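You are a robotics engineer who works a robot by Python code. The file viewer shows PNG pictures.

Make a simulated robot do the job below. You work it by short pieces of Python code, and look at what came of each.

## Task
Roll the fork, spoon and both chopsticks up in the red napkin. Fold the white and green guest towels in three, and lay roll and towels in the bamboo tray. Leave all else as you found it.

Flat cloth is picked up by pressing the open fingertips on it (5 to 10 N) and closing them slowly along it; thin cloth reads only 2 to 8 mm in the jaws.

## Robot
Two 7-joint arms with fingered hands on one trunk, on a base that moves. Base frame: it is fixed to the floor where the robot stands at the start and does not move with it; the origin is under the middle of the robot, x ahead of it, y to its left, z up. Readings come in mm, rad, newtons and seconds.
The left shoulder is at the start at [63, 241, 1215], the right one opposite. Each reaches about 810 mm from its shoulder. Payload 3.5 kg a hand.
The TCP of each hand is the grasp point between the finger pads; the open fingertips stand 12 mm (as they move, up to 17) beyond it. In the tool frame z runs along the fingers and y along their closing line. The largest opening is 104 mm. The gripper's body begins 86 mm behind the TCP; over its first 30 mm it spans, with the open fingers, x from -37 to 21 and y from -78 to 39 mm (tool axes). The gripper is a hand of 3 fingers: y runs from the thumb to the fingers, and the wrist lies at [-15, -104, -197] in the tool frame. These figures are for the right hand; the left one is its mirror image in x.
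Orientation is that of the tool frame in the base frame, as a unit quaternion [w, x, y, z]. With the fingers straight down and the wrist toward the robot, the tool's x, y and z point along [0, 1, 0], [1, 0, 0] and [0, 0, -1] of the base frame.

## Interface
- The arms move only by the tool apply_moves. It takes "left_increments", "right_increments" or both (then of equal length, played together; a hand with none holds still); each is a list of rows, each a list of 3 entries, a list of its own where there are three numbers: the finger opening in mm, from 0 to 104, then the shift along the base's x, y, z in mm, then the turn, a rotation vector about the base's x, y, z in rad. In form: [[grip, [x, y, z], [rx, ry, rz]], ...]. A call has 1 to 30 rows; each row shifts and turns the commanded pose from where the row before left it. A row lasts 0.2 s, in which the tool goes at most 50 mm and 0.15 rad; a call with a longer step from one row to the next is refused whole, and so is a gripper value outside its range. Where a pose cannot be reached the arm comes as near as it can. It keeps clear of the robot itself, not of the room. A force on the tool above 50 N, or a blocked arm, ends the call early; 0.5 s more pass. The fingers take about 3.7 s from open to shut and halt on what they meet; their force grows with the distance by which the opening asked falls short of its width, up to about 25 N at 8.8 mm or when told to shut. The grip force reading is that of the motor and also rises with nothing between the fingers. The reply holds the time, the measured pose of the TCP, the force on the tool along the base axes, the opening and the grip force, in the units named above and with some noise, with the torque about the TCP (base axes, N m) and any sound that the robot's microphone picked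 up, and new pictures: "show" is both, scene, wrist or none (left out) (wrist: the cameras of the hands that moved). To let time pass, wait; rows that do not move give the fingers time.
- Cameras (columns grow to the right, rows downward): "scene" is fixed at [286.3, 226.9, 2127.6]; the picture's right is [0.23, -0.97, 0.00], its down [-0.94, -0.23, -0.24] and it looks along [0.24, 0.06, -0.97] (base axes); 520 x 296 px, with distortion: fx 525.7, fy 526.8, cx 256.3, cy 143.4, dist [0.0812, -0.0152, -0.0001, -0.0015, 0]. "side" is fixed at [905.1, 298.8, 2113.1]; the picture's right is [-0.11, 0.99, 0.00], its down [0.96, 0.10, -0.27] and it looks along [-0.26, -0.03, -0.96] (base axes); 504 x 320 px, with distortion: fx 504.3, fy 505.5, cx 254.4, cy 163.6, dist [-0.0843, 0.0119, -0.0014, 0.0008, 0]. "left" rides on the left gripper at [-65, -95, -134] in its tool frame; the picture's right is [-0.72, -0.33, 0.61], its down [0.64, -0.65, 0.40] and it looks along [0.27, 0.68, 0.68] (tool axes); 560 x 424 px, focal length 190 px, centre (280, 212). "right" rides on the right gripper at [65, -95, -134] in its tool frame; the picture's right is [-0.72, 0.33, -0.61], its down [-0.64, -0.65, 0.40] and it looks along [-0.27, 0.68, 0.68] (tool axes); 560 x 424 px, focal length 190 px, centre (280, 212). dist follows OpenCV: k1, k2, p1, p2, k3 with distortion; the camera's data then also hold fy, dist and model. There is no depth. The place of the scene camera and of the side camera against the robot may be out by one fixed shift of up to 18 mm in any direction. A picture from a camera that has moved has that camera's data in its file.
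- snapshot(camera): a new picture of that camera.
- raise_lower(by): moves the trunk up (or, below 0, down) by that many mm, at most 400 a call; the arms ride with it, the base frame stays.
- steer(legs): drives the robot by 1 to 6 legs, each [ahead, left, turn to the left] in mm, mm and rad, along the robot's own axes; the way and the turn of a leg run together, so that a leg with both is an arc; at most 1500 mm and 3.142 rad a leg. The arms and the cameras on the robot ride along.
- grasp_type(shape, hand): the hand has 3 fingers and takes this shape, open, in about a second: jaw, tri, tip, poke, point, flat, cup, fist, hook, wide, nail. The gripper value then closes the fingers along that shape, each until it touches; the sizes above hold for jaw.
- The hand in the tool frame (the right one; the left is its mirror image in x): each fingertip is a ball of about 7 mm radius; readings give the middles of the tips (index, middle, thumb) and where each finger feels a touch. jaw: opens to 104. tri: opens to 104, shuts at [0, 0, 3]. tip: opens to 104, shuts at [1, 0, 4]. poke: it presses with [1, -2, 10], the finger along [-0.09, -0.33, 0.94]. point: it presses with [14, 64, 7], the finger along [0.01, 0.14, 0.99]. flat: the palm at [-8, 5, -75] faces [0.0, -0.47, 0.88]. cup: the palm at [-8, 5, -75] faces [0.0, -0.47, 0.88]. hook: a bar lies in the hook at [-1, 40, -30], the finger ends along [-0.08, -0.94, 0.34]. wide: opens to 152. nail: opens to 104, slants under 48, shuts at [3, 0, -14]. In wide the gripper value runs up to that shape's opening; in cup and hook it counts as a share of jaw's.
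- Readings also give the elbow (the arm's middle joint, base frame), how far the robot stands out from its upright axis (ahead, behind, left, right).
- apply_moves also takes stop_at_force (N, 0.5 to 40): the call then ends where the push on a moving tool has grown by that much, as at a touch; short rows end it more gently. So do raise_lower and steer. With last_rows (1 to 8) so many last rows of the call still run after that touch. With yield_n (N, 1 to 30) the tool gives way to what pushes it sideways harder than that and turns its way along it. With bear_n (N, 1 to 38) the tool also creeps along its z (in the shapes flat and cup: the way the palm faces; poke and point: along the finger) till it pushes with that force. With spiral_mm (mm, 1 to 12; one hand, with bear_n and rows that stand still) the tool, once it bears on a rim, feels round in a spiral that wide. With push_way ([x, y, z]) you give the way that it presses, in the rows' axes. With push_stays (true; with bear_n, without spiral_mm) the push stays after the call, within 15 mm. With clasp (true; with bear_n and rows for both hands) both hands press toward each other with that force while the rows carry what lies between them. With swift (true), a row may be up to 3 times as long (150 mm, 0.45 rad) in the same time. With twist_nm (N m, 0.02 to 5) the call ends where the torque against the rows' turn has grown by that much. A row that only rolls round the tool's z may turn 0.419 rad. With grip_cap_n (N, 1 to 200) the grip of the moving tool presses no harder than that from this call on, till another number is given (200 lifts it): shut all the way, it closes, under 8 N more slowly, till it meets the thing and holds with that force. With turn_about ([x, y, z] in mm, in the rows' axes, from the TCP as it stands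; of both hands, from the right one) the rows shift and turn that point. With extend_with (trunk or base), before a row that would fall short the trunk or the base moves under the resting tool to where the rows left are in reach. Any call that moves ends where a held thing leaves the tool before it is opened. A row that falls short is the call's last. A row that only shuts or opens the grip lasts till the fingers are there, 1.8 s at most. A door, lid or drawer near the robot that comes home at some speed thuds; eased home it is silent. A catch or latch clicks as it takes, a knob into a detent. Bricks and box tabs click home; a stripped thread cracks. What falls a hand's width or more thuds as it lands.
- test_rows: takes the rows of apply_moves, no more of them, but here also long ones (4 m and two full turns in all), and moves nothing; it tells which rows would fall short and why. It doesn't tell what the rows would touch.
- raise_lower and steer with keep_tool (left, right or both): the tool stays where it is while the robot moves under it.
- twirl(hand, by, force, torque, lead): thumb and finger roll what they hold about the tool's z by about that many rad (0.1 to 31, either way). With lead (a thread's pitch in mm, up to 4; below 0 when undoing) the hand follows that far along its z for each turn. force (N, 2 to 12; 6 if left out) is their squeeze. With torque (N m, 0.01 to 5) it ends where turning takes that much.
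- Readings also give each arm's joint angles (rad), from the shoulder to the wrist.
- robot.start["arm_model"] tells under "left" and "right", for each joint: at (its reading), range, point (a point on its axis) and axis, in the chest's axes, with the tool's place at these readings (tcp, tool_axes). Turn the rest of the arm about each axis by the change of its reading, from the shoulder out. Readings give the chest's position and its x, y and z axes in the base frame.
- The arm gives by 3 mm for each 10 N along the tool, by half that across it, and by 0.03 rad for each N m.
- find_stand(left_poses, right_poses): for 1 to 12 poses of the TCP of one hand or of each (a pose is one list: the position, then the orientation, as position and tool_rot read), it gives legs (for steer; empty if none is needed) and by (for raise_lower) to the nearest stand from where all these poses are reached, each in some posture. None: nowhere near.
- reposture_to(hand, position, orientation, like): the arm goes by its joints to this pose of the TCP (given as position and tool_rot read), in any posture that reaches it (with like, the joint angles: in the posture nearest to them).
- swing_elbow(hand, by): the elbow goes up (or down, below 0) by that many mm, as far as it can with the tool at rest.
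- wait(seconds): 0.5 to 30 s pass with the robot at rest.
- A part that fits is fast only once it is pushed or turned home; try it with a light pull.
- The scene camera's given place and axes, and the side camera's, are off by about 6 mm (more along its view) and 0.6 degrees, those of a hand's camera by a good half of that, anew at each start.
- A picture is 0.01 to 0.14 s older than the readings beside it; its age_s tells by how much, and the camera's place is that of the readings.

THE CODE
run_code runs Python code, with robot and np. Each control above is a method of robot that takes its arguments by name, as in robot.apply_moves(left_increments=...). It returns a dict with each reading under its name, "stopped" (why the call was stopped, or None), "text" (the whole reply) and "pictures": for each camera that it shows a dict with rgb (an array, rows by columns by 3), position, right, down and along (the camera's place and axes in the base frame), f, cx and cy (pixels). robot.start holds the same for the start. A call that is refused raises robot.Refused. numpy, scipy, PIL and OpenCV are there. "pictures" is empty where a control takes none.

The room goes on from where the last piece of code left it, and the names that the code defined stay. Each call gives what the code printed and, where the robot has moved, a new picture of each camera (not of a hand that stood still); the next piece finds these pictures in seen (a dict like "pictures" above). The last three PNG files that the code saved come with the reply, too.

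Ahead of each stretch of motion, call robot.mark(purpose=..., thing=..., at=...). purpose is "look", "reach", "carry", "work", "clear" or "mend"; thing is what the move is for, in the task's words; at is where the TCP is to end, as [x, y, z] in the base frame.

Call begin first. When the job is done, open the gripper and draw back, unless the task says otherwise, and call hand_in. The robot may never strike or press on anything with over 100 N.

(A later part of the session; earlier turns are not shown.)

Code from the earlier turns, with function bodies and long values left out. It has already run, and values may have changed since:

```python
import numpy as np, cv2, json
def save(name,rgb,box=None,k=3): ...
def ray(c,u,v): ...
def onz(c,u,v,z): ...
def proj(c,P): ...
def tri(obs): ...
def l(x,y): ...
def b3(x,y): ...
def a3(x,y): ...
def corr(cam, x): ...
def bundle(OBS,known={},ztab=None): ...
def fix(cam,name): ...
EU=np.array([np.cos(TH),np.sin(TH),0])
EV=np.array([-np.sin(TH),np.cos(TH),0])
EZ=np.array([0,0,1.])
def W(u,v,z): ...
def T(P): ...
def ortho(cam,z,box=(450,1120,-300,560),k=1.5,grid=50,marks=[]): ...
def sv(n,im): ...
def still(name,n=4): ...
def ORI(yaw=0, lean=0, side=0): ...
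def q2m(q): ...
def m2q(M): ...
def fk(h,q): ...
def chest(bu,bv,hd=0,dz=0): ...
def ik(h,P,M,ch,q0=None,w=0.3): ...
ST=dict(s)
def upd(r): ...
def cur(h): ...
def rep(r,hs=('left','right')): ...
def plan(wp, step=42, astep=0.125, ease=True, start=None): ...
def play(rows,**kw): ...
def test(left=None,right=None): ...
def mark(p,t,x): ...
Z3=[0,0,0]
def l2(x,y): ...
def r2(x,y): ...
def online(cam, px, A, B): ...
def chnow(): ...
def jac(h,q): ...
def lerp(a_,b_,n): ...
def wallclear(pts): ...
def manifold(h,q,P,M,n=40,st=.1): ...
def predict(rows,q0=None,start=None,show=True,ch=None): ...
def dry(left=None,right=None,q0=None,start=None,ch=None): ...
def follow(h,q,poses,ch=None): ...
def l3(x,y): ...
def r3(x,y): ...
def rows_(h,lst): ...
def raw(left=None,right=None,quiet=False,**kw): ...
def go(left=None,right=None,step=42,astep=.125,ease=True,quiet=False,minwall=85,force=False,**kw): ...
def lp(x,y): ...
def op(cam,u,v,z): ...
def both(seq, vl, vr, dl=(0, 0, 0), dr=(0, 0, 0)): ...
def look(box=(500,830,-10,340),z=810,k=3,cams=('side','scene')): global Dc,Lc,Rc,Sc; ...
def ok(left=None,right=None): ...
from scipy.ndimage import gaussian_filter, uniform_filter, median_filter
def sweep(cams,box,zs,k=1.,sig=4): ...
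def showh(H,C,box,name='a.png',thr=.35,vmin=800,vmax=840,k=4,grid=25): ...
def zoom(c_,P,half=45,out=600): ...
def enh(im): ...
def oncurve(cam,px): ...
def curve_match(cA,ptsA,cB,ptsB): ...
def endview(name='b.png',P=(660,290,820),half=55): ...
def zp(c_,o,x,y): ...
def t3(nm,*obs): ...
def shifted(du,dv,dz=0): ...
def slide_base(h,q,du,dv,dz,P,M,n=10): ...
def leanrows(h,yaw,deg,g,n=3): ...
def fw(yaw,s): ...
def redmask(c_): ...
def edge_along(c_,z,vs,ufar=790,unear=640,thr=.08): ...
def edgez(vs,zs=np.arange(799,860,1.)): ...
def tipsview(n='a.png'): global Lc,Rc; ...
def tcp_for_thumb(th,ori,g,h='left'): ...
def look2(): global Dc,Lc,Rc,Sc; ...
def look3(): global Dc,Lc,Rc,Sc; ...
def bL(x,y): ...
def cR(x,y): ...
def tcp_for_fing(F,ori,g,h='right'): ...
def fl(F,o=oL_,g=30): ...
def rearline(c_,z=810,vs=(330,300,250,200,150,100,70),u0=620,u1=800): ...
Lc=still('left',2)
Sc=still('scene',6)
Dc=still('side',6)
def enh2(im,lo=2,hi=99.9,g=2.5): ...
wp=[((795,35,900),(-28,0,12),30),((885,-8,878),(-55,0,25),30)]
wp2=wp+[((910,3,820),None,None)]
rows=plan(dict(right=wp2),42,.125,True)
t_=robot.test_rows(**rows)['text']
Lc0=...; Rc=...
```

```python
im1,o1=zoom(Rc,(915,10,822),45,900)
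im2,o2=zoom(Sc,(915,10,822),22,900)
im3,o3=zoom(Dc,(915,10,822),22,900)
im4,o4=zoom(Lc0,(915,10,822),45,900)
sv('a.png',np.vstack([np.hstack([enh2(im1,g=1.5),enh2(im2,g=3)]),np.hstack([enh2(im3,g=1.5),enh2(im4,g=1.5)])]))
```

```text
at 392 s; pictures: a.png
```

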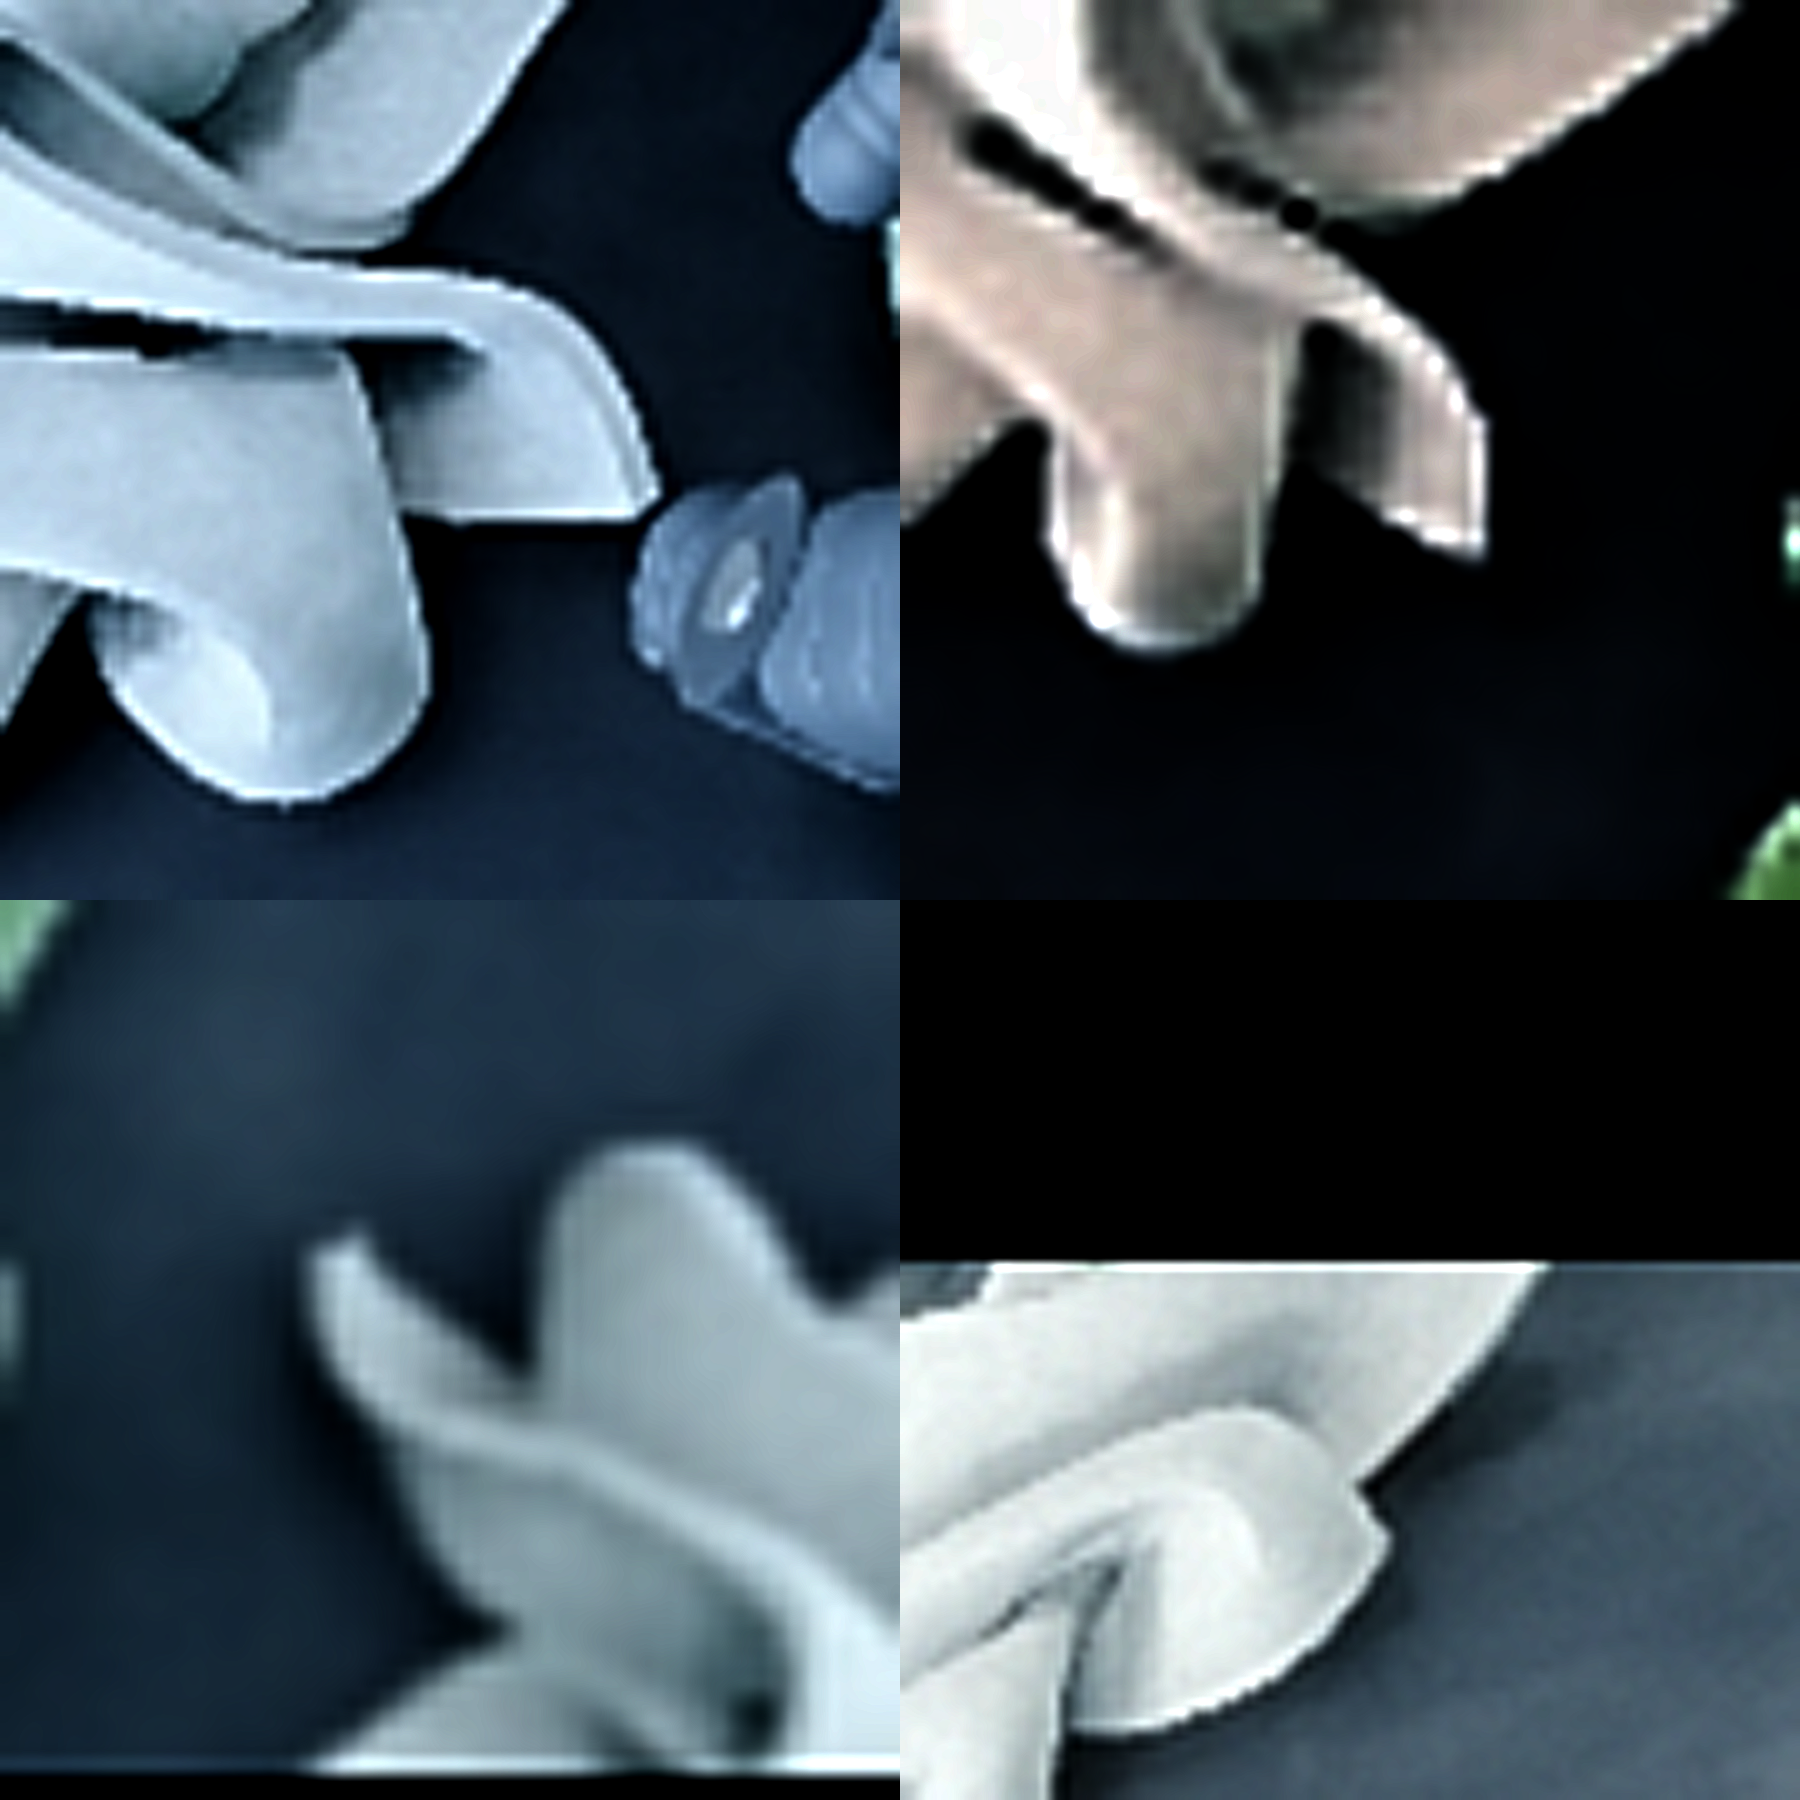

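```python
t3('corner',zp(Rc,o1,648,505),zp(Sc,o2,1480-900,552),zp(Dc,o3,345,1238-900))
t3('corner RS',zp(Rc,o1,648,505),zp(Sc,o2,1480-900,552))
t3('corner RD',zp(Rc,o1,648,505),zp(Dc,o3,345,1238-900))
t3('corner RL',zp(Rc,o1,648,505),zp(Lc0,o4,1390-900,1540-900))
def curve3(cA,oA,ptsA,cB,oB,ptsB,zs=np.arange(800,880,.5)):
    B=np.array([zp(cB,oB,*p)[1:] for p in ptsB]);BB=np.concatenate([np.linspace(B[i],B[i+1],30) for i in range(len(B)-1)])
    for p in ptsA:
        c_,x,y=zp(cA,oA,*p);P=np.array([onz(c_,x,y,z) for z in zs]);q=proj(cB,P)
        d=np.linalg.norm(q[:,None]-BB[None],axis=2).min(1);i=d.argmin();print(p,T(P[i]).round(1),d[i].round(2))
curve3(Rc,o1,[(620,420),(560,325),(470,285),(300,275),(150,225),(10,150)],Dc,o3,[(345,338),(325,380),(345,470),(430,535),(560,555),(700,625),(790,690)])
print('bottom edge');curve3(Rc,o1,[(560,517),(470,517),(410,512)],Sc,o2,[(580,552),(500,520),(400,460)])
```

```text
corner [899.5  -3.9 826.1] [1.5, 1.0, 1.2]
corner RS [897.8  -3.5 829.7] [1.0, 1.0]
corner RD [899.4  -4.  824.2] [1.2, 1.2]
corner RL [916.7  -8.6 790. ] [10.6, 10.6]
(620, 420) [907.3  -5.3 829.5] 0.02
(560, 325) [917.6  -2.2 837. ] 0.02
(470, 285) [924.7   5.5 840.5] 0.03
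(300, 275) [929.9  22.6 847. ] 0.02
(150, 225) [937.4  34.8 854. ] 0.05
(10, 150) [945.2  44.6 862.5] 0.04
bottom edge
(560, 517) [910.7  -3.2 800. ] 0.97
(470, 517) [915.8   6.4 800. ] 0.82
(410, 512) [919.8  12.4 800. ] 0.81
at 392 s; pictures: none, as the robot has not moved
```

```python
o=(-65,0,30);M=ORI(*o)
def tv(M): return np.array([[M[:,i]@E for E in (EU,EV,EZ)] for i in range(3)])
X_,Y_,Z_=tv(M);print(X_.round(2),Y_.round(2),Z_.round(2))
G=np.array([923,4,824.])-3.5*Z_
p1=G+7*Y_-40*Z_;p2=G+7*Y_
print(p1,p2)
mark('reach','white guest towel',tuple(p2))
r=go(right=[(tuple(p1),o,24),(tuple(p2),o,24)],step=16)
Rc=still('right',2);Dc=still('side',2)
sv('a.png',np.hstack([enh2(zoom(Rc,G,60,900)[0],g=1.3),enh2(zoom(Dc,G,30,900)[0],g=1.3)]))
```

```text
[0.78 0.37 0.5 ] [ 0.42 -0.91 -0.  ] [ 0.45  0.21 -0.87]
[906.25 -11.54 861.67] [924.37  -3.08 827.03]
  pred right wall 167 err 0.0 minelbz 1054 minwrz 990 lim j1 0.40 elb [ 525.  -26. 1086.] q [ 0.78 -0.   -0.5   0.65 -0.45 -0.89  1.99]
t 393.5 stopped None
  right [925.1  -3.7 826.8] ypr [-65.   -0.1  29.8] F [-0.1 -0.9  0.6] gap 25.8 gf 0.1 elb [ 527.  -24. 1087.] tips [[6.3, 19.9, 4.3], [-10.8, 19.9, 3.6], [-0.2, -20.9, 3.3]]
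  | right joints allow a turn about the tool's z of: [0.175, -1.571]
  | stops so far: 1
at 394 s; pictures: scene, right, side, a.png
```

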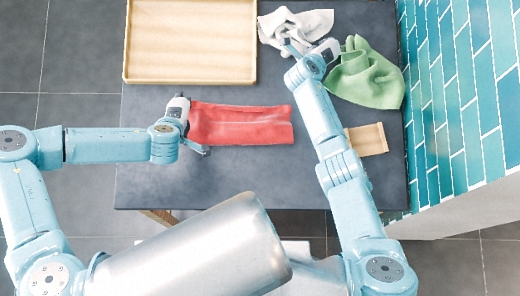

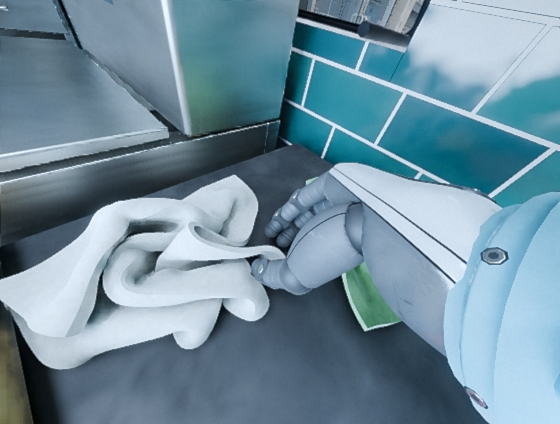

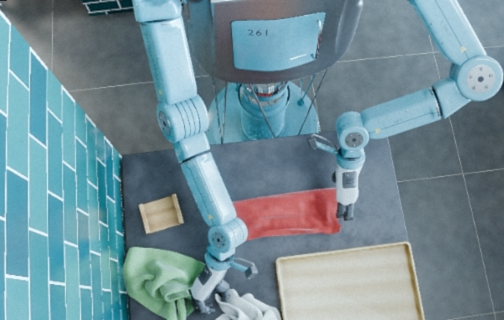

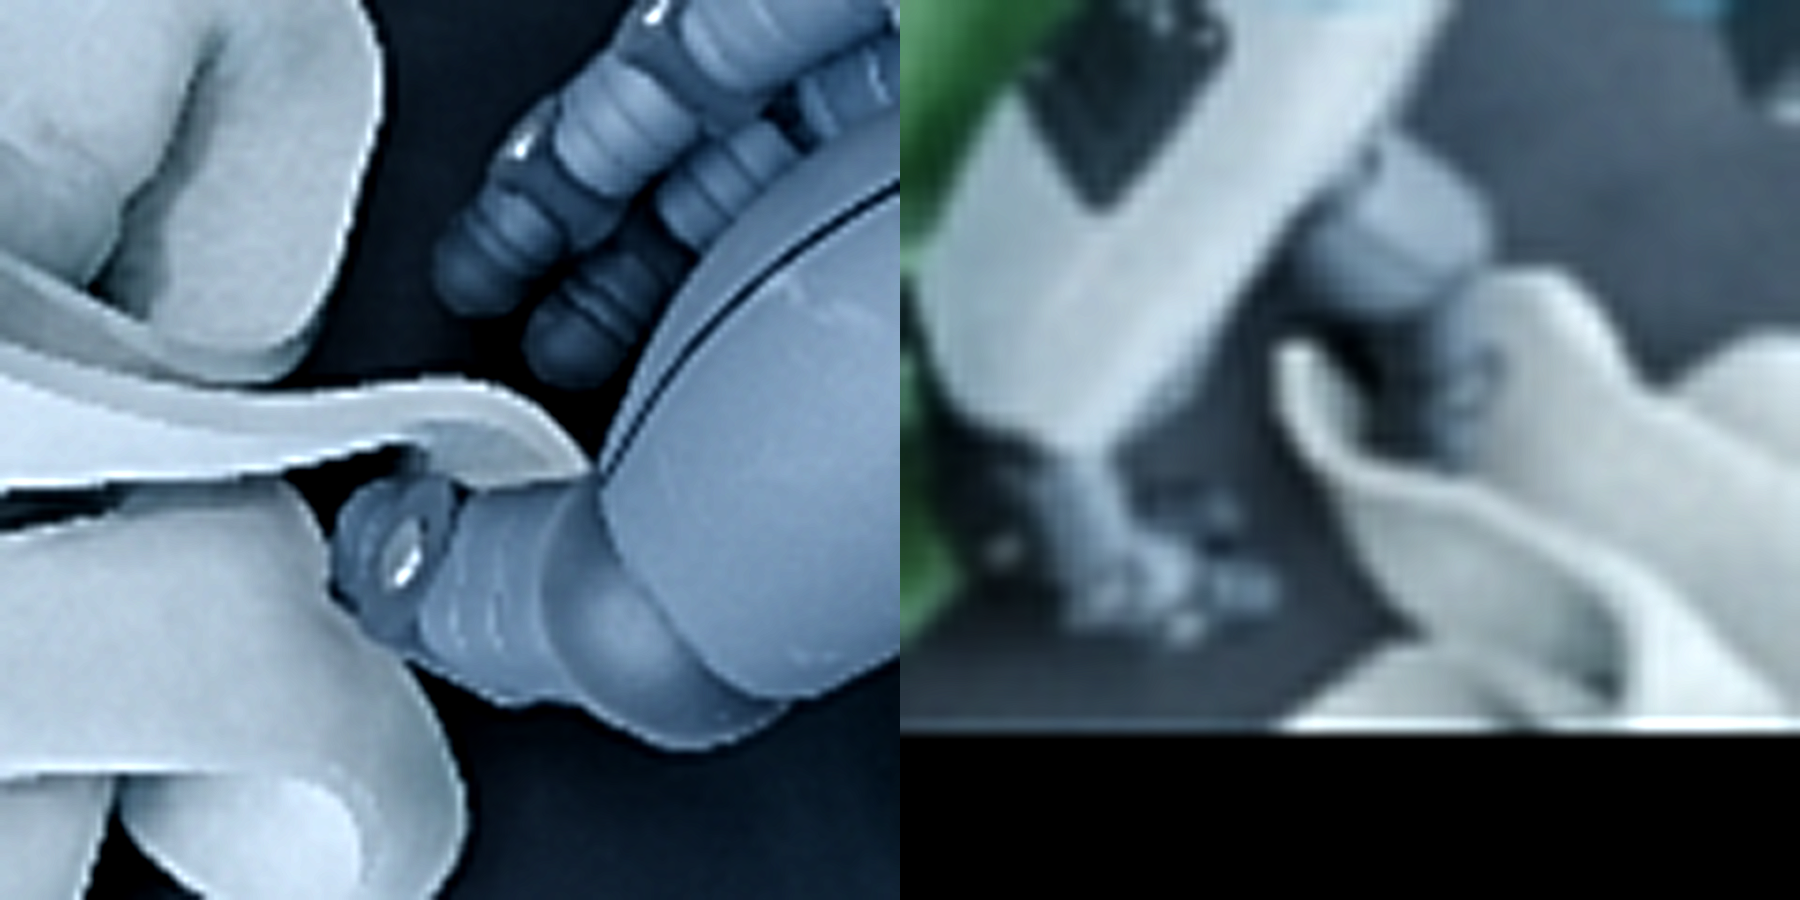

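```python
d=-Y_*1.4
mark('reach','white guest towel',tuple(G))
r=raw(right=[(19,d),(14,d),(9,d),(4,d),(0,d*.5),(0,Z3),(0,Z3)],grip_cap_n=15)
Rc=still('right',1)
ia=enh2(zoom(Rc,G,60,900)[0],g=1.3)
mark('carry','white guest towel',(880,20,900))
r=go(right=[((912,4,860),None,0),((890,15,905),(-55,0,25),0)],step=18)
Rc=still('right',1)
sv('a.png',np.hstack([ia,enh2(zoom(Rc,T(ST['right_position']),80,900)[0],g=1.3)]))
```

```text
t 396.1 stopped None
  right [922.7   2.7 826.5] ypr [-65.   -0.1  29.8] F [ 0.3 -0.9  0.1] gap 0.0 gf 15.6 elb [ 525.  -21. 1086.] tips [[6.3, 4.7, 5.0], [-11.2, 3.0, 4.5], [-1.6, -8.9, 3.8]]
  | left_mean force: [-0.24, 0.12, -0.01]
  | right_mean force: [0.33, -0.63, 0.18]
  | right joints allow a turn about the tool's z of: [0.175, -1.745]
  | stops so far: 1
  pred right wall 177 err 0.1 minelbz 1057 minwrz 998 lim j1 0.40 elb [ 492.  -61. 1057.] q [ 0.64  0.12 -0.48  1.27 -0.24 -1.25  1.58]
t 398.3 stopped None
  right [889.7  14.4 905.7] ypr [-55.    0.   25.3] F [-0.2 -0.3 -0.8] gap 0.0 gf 15.0 elb [ 495.  -72. 1061.] tips [[6.3, 4.7, 5.0], [-11.2, 3.0, 4.5], [-1.6, -8.9, 3.8]]
  | right joints allow a turn about the tool's z of: [1.047, -1.396]
  | stops so far: 1
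at 398 s; pictures: scene, right, side, a.png
```

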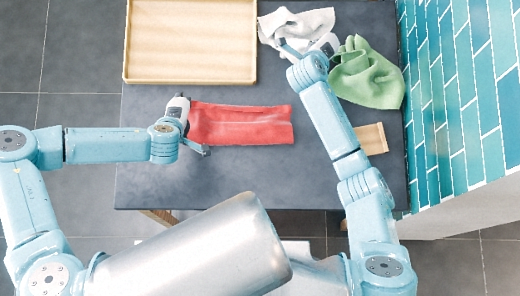

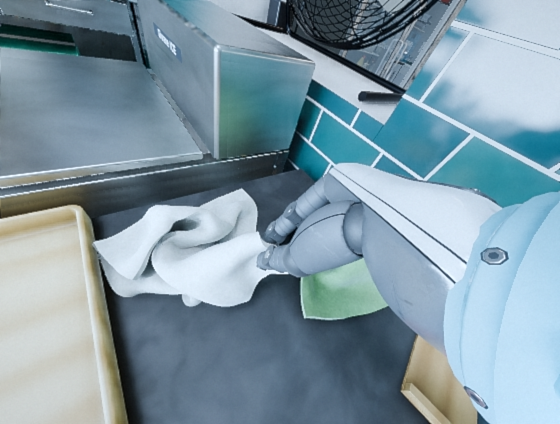

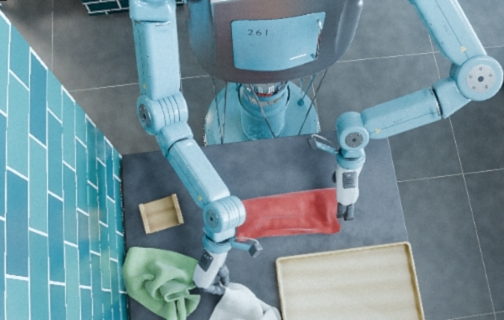

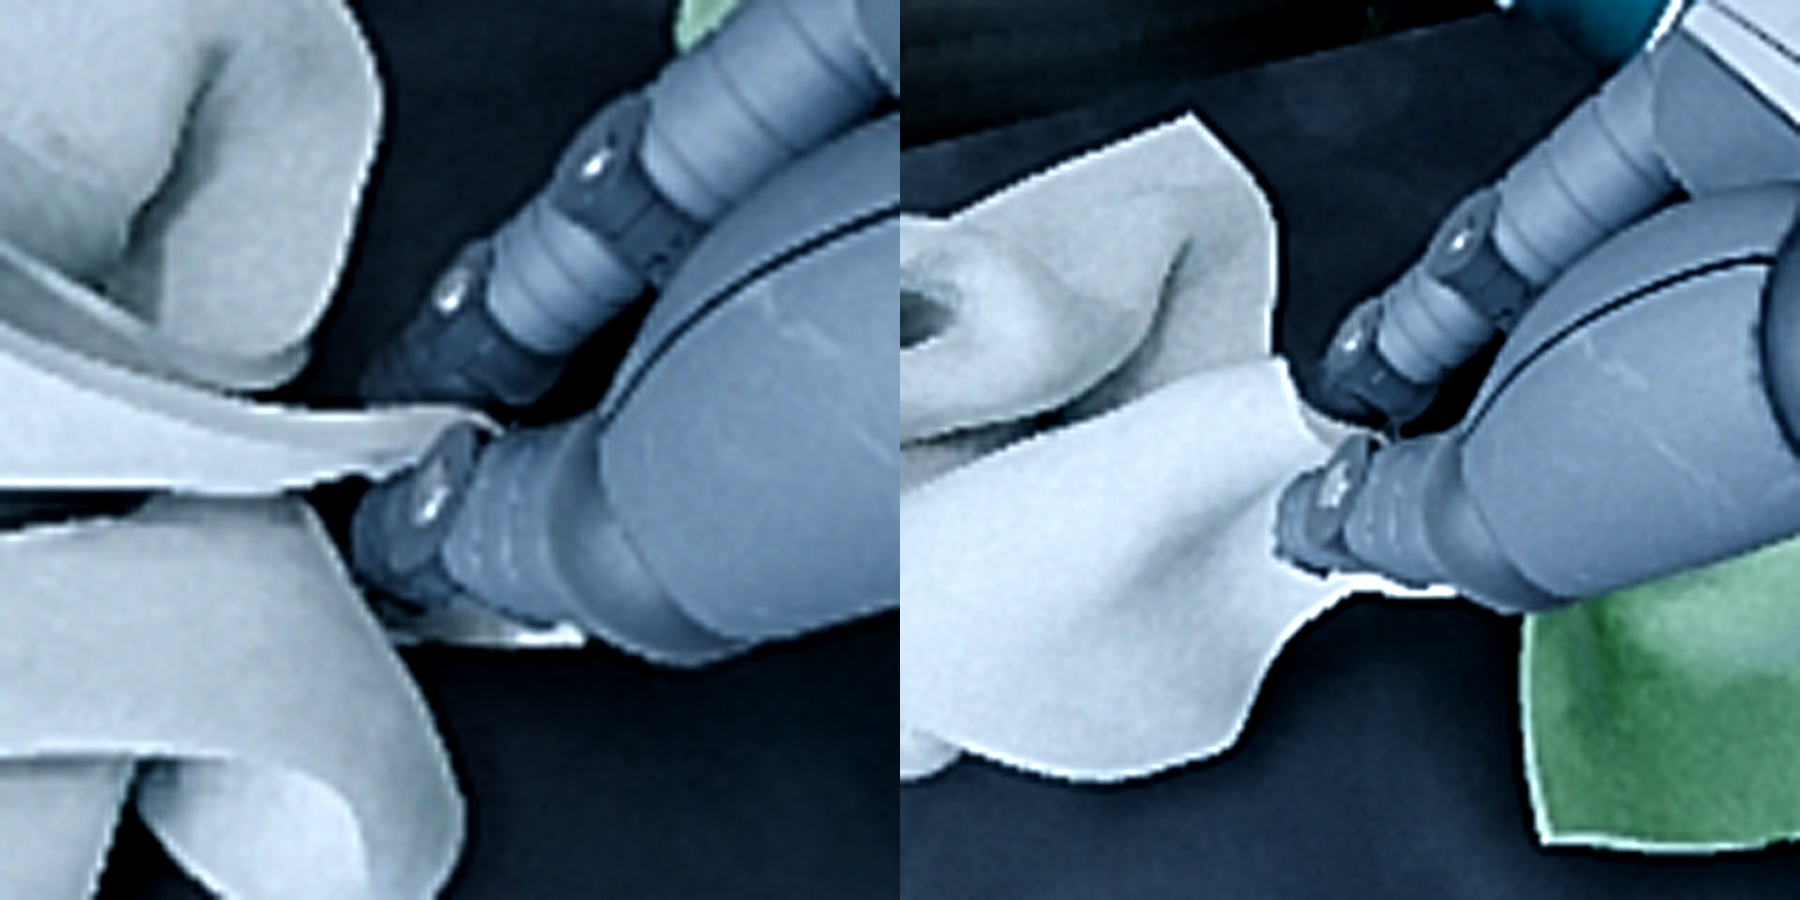

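```python
for oR in [(-10,-30,0),(-10,-40,0),(0,-45,10)]:
  for oL in [(0,0,-70),(0,-20,-70),(-20,0,-75)]:
    R_=[((895,30,1020),(-40,-12,15),0),((860,70,1150),(-25,oR[1]+5,5),0),((790,150,1215),oR,0)]
    L_=[((710,335,900),(oL[0]*.3,oL[1]*.3,-22),40),((725,335,925),(oL[0]*.7,oL[1]*.7,-50),40),((740,320,940),oL,40)]
    rows=plan(dict(left=L_,right=R_),42,.125,True);print(oR,oL,len(rows['left_increments']));predict(rows,show=True);print(robot.test_rows(**rows)['text'][:160].split('\n')[0])
```

```text
(-10, -30, 0) (0, 0, -70) 12
  pred left wall 596 err 0.3 minelbz 1128 minwrz 993 lim j3 0.54 elb [ 438.  657. 1128.] q [ 0.68  0.88 -1.27  1.57  0.2   0.23  2.05]
  pred right wall 153 err 0.0 minelbz 1066 minwrz 1096 lim j5 0.05 elb [ 574.  -44. 1153.] q [ 1.08  0.09 -0.88  2.01 -0.17 -1.96  0.9 ]
every row is in reach
(-10, -30, 0) (0, -20, -70) 12
  pred left wall 596 err 0.2 minelbz 1047 minwrz 954 lim j3 0.52 elb [ 375.  599. 1047.] q [ 0.23  0.6  -0.57  1.46 -0.56  0.48  2.19]
  pred right wall 153 err 0.0 minelbz 1065 minwrz 1096 lim j5 0.05 elb [ 574.  -44. 1153.] q [ 1.08  0.09 -0.88  2.01 -0.17 -1.96  0.9 ]
every row is in reach
(-10, -30, 0) (-20, 0, -75) 13
  pred left wall 597 err 0.1 minelbz 1176 minwrz 976 lim j2 0.14 elb [ 553.  593. 1203.] q [ 1.35  0.59 -2.38  1.12  0.86  0.96  1.9 ]
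  pred right wall 154 err 0.2 minelbz 1065 minwrz 1095 lim j5 0.04 elb [ 574.  -44. 1153.] q [ 1.08  0.09 -0.88  2.01 -0.17 -1.96  0.9 ]
every row is in reach
(-10, -40, 0) (0, 0, -70) 12
  pred left wall 596 err 0.3 minelbz 1128 minwrz 993 lim j3 0.54 elb [ 438.  657. 1128.] q [ 0.68  0.88 -1.27  1.57  0.2   0.23  2.05]
  pred right wall 148 err 0.0 minelbz 1066 minwrz 1096 lim j5 0.14 elb [ 563.  -54. 1134.] q [ 1.01  0.13 -0.97  2.07 -0.36 -1.87  0.93]
every row is in reach
(-10, -40, 0) (0, -20, -70) 12
  pred left wall 596 err 0.2 minelbz 1047 minwrz 954 lim j3 0.52 elb [ 375.  599. 1047.] q [ 0.23  0.6  -0.57  1.46 -0.56  0.48  2.19]
  pred right wall 148 err 0.0 minelbz 1065 minwrz 1096 lim j5 0.14 elb [ 563.  -54. 1134.] q [ 1.01  0.13 -0.97  2.07 -0.36 -1.87  0.93]
every row is in reach
(-10, -40, 0) (-20, 0, -75) 13
  pred left wall 597 err 0.1 minelbz 1176 minwrz 976 lim j2 0.14 elb [ 553.  593. 1203.] q [ 1.35  0.59 -2.38  1.12  0.86  0.96  1.9 ]
  pred right wall 148 err 0.2 minelbz 1065 minwrz 1095 lim j5 0.14 elb [ 563.  -55. 1135.] q [ 1.02  0.13 -0.97  2.07 -0.36 -1.87  0.93]
every row is in reach
(0, -45, 10) (0, 0, -70) 13
  pred left wall 596 err 0.2 minelbz 1128 minwrz 993 lim j3 0.54 elb [ 439.  657. 1128.] q [ 0.68  0.88 -1.27  1.57  0.21  0.23  2.05]
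  pred right wall 116 err 0.2 minelbz 1066 minwrz 1098 lim j3 0.28 elb [ 534. -122. 1113.] q [ 0.89  0.35 -0.88  2.23 -0.18 -1.47  1.  ]
every row is in reach
(0, -45, 10) (0, -20, -70) 13
  pred left wall 596 err 0.2 minelbz 1045 minwrz 954 lim j6 0.48 elb [ 373.  596. 1045.] q [ 0.22  0.59 -0.55  1.46 -0.61  0.49  2.22]
  pred right wall 116 err 0.2 minelbz 1066 minwrz 1097 lim j3 0.28 elb [ 534. -122. 1113.] q [ 0.89  0.35 -0.88  2.23 -0.18 -1.47  1.  ]
every row is in reach
(0, -45, 10) (-20, 0, -75) 13
  pred left wall 598 err 0.1 minelbz 1170 minwrz 976 lim j2 0.02 elb [ 563.  582. 1211.] q [ 1.4   0.54 -2.52  1.12  1.    1.02  1.84]
  pred right wall 116 err 0.2 minelbz 1066 minwrz 1097 lim j3 0.28 elb [ 534. -122. 1113.] q [ 0.89  0.35 -0.88  2.23 -0.18 -1.47  1.  ]
every row is in reach
at 399 s; pictures: scene, side
```

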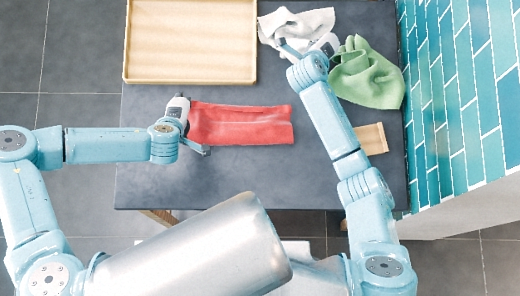

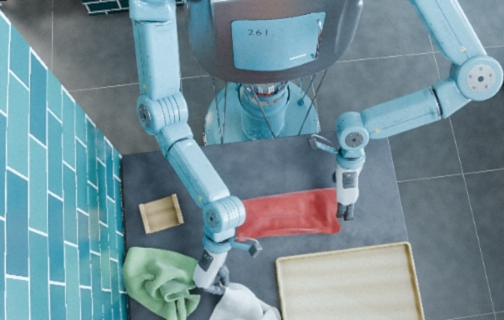

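```python
R_=[((900,30,1020),(-40,-12,15),0),((870,60,1160),(-22,-35,5),0),((790,150,1225),(-5,-42,3),0)]
L_=[((710,335,900),(0,0,-22),40),((725,340,925),(0,0,-50),40),((740,330,945),(0,0,-70),40)]
mark('carry','white guest towel',(790,150,1225))
r=go(left=L_,right=R_,step=28,astep=.1)
def views(n=2):
    global Dc,Sc,Lc,Rc
    Lc=still('left',n);Rc=still('right',n);Dc=still('side',n);Sc=still('scene',n)
views()
sv('a.png',enh2(Lc['rgb'].repeat(3,0).repeat(3,1),g=1.2));sv('b.png',enh2(Rc['rgb'].repeat(3,0).repeat(3,1),g=1.2))
sv('c.png',np.hstack([enh2(zoom(c_,(790,150,1050),70,900)[0],g=1.5) for c_ in (Sc,Dc)]))
```

```text
pred left wall 592 err 0.1 minelbz 1136 minwrz 998 lim j3 0.54 elb [ 438.  663. 1136.] q [ 0.7   0.91 -1.29  1.58  0.23  0.24  2.05]
  pred right wall 134 err 0.2 minelbz 1065 minwrz 1091 lim j5 0.26 elb [ 558.  -78. 1130.] q [ 0.99  0.2  -0.93  2.15 -0.28 -1.74  0.93]
t 402.3 stopped None
  left [739.5 331.  944.3] ypr [  0.1   0.2 -70.1] F [3.7 5.5 4.1] gap 39.5 gf 0.1 elb [ 439.  664. 1137.] tips [[-6.0, 26.7, 3.2], [10.9, 26.8, 4.1], [-0.2, -27.8, 3.1]]
  right [ 789.3  150.6 1224.8] ypr [ -4.9 -41.9   2.8] F [ 0.5 -1.2 -0.3] gap 0.0 gf 15.0 elb [ 558.  -77. 1130.] tips [[6.6, 5.2, 5.5], [-11.5, 2.4, 4.7], [-0.4, -8.5, 3.9]]
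  | left joints allow a turn about the tool's z of: [1.222, -0.873]
  | right joints allow a turn about the tool's z of: [1.047, -4.712]
  | stops so far: 1
at 403 s; pictures: scene, right, left, side, a.png, b.png, c.png
```

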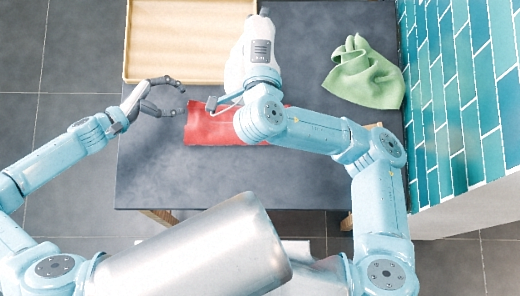

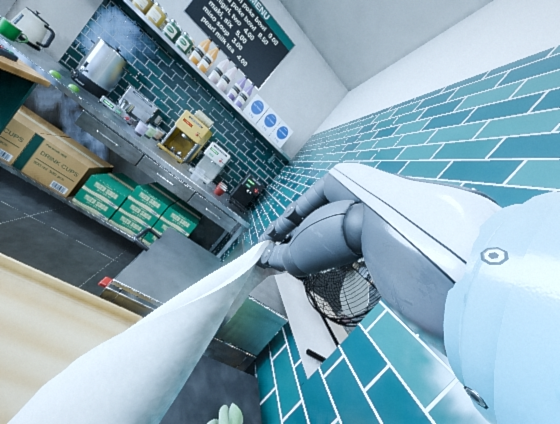

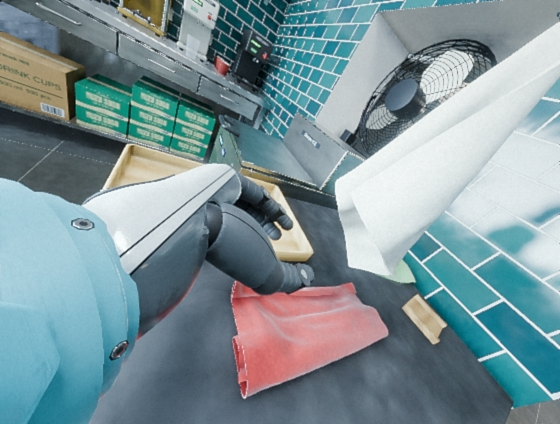

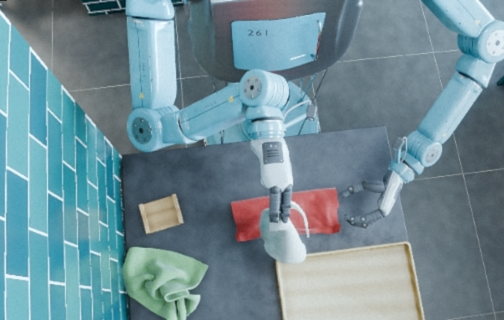

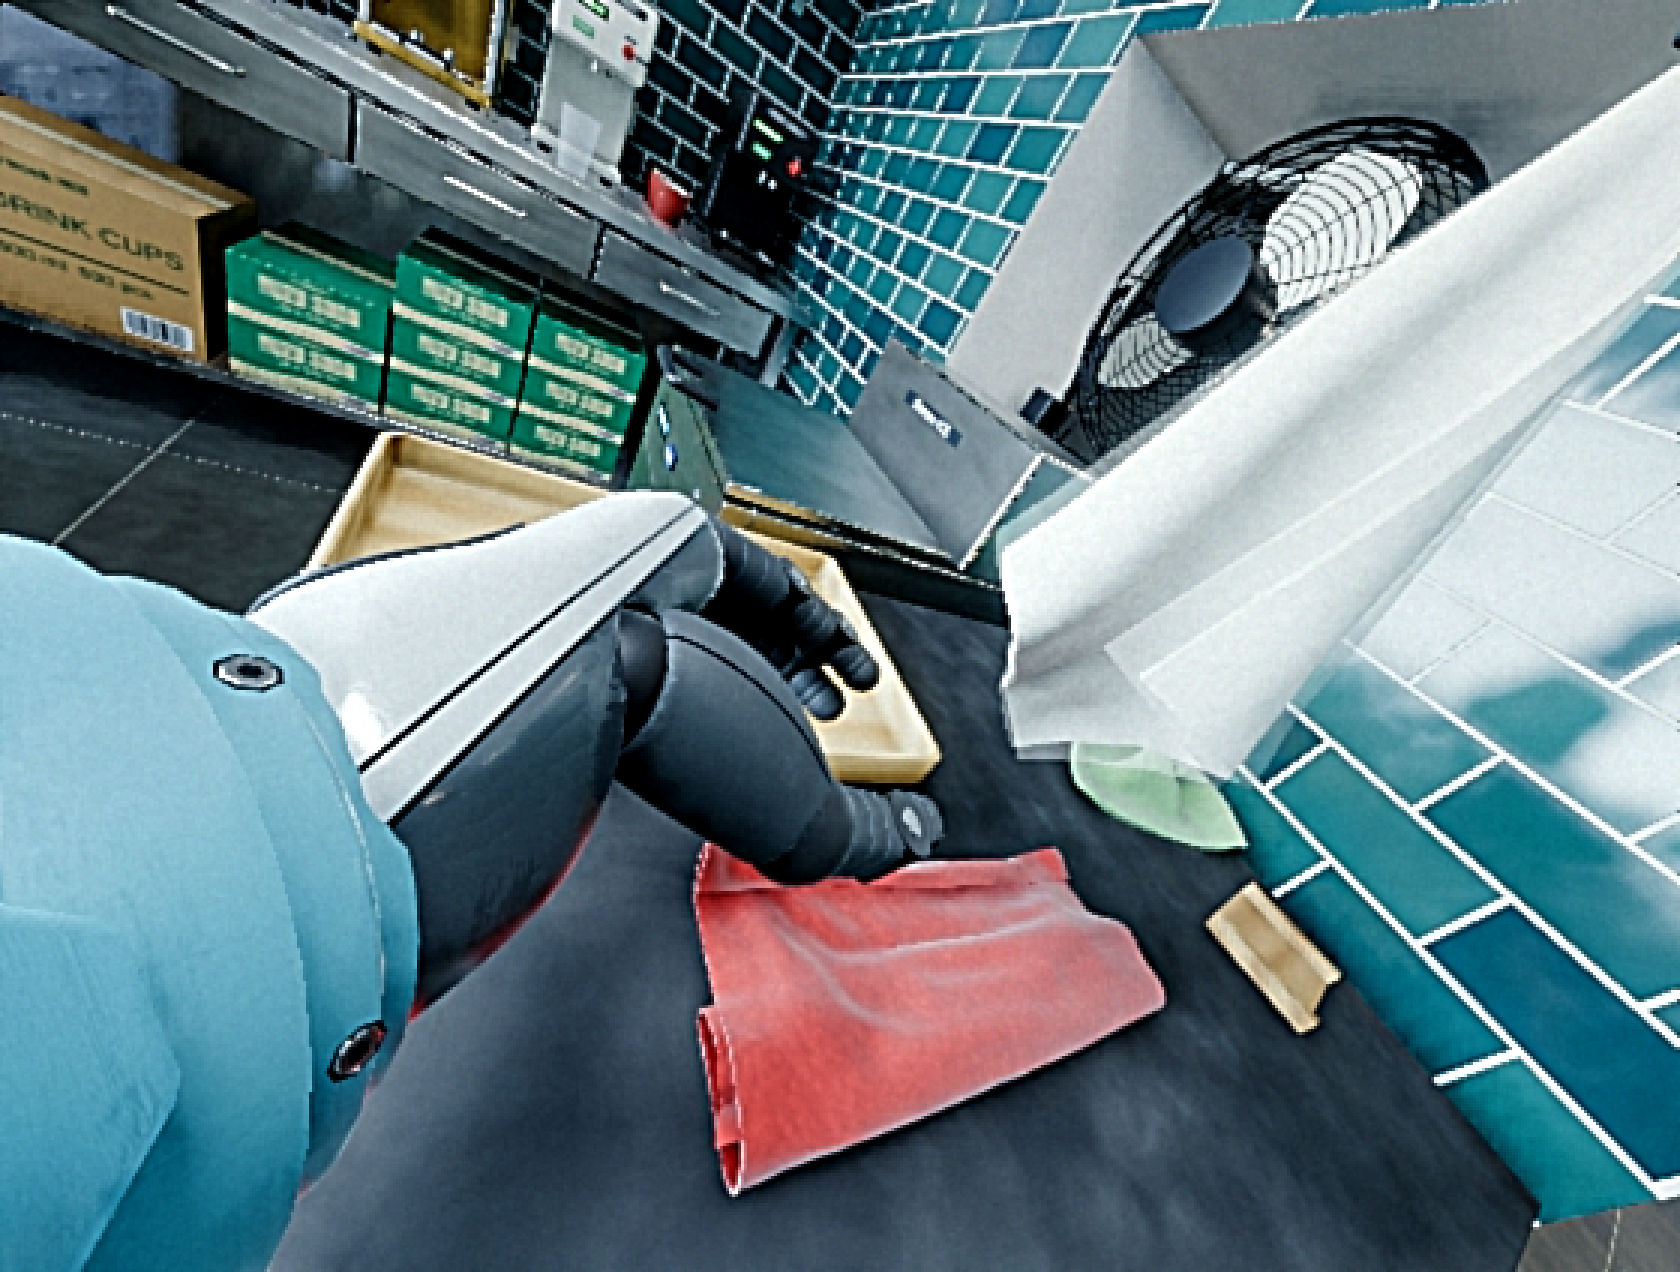

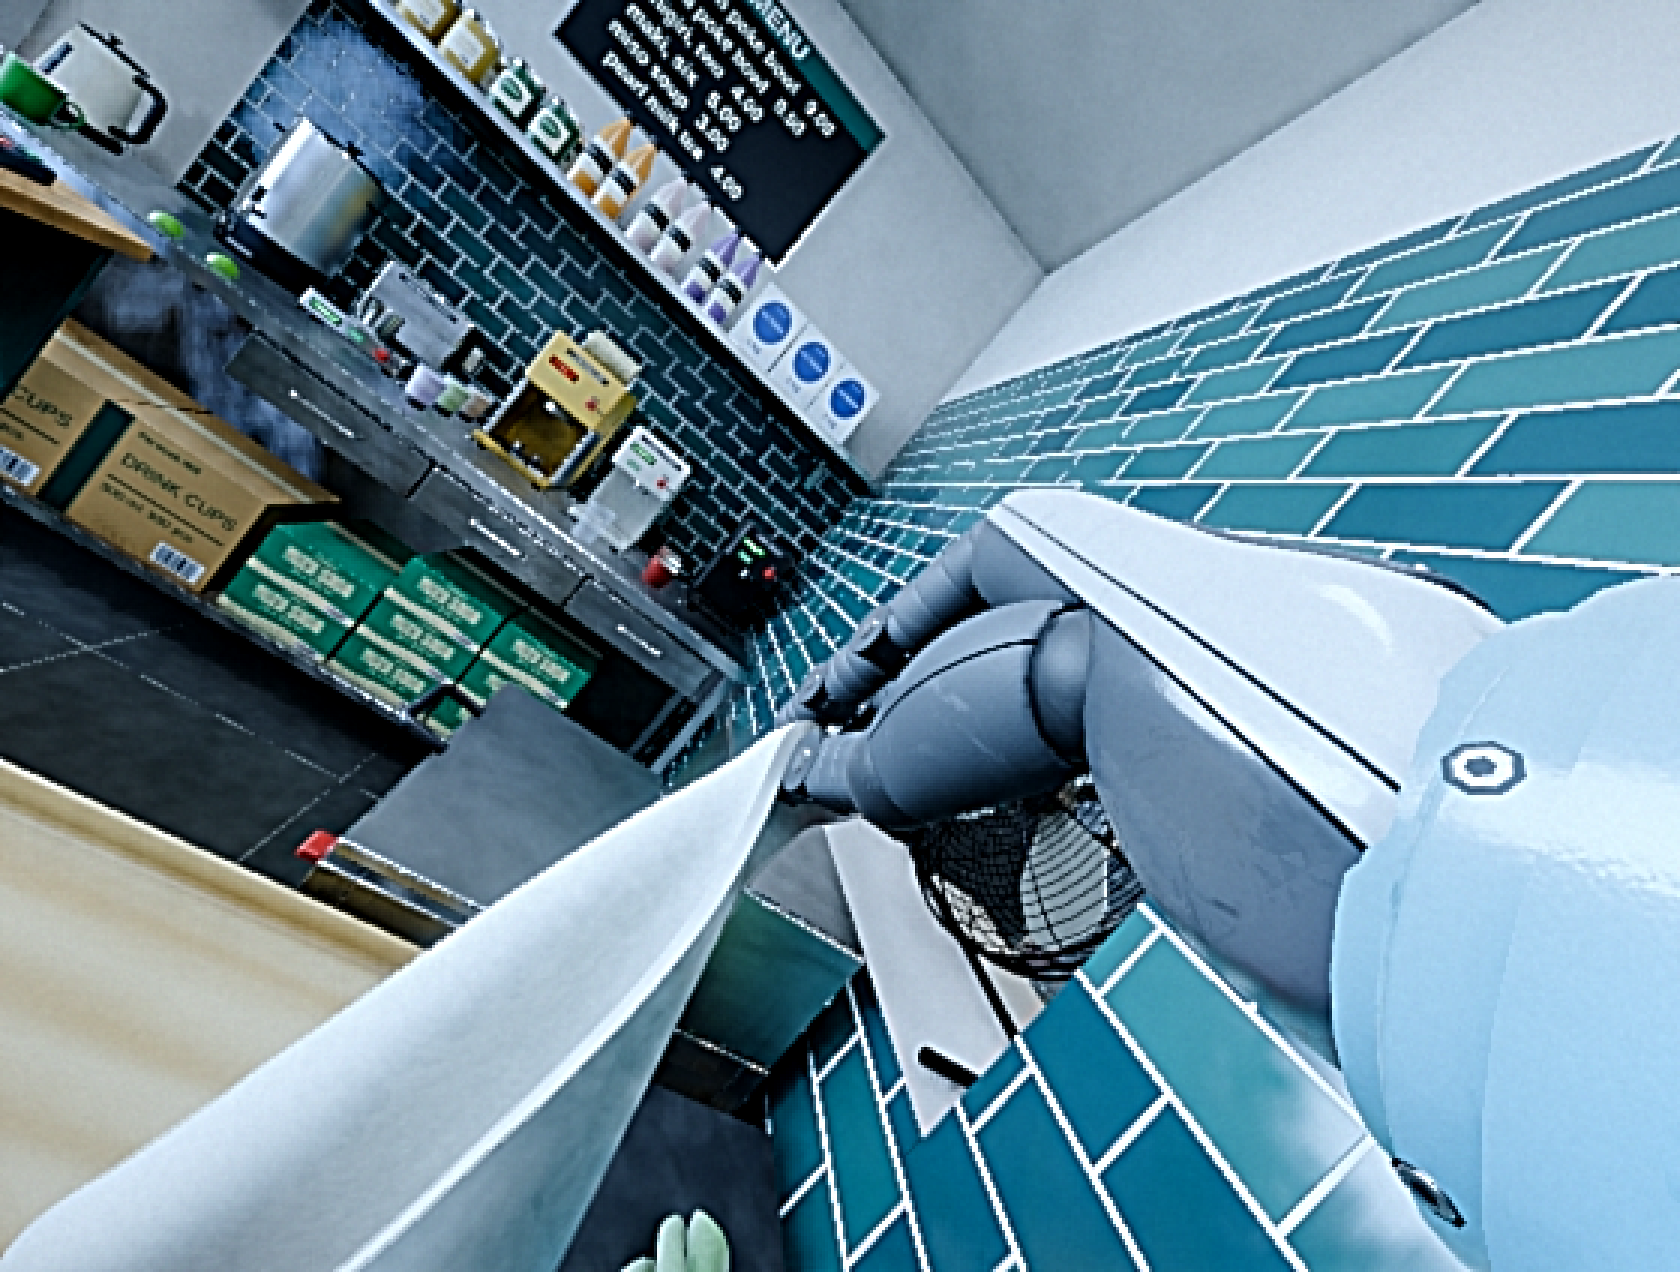

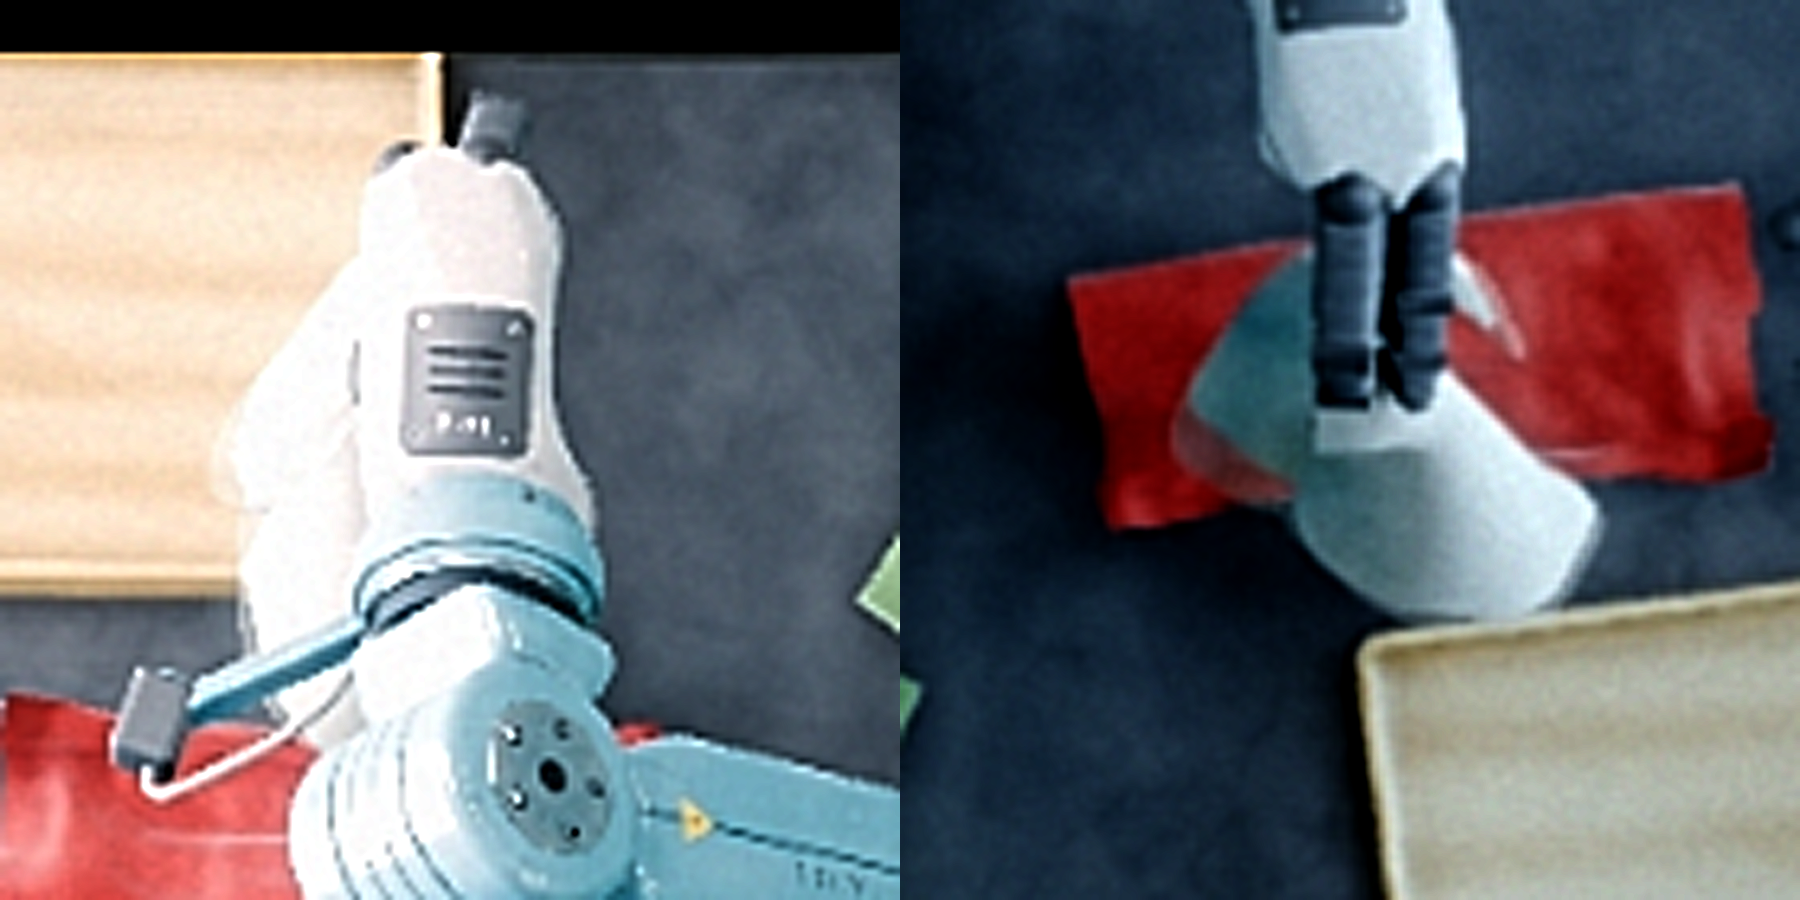

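```python
r=robot.wait(seconds=2);print(r['left_wrist_force'],r['right_wrist_force'])
views(1)
Lb=still('left',1);print(np.abs(Lb['rgb'].astype(int)-Lc['rgb']).max())
im1,o1=zoom(Lc,(790,160,960),100,1000);im2,o2=zoom(Dc,(790,160,960),50,800)
sv('a.png',enh2(im1,g=3));sv('b.png',enh2(im2,g=1.3));sv('c.png',enh2(zoom(Lb,(790,160,960),100,1000)[0],g=3))
```

```text
[2.3, 6.2, 3.5] [0.9, -0.7, -0.3]
179
at 408 s; pictures: scene, side, a.png, b.png, c.png
```

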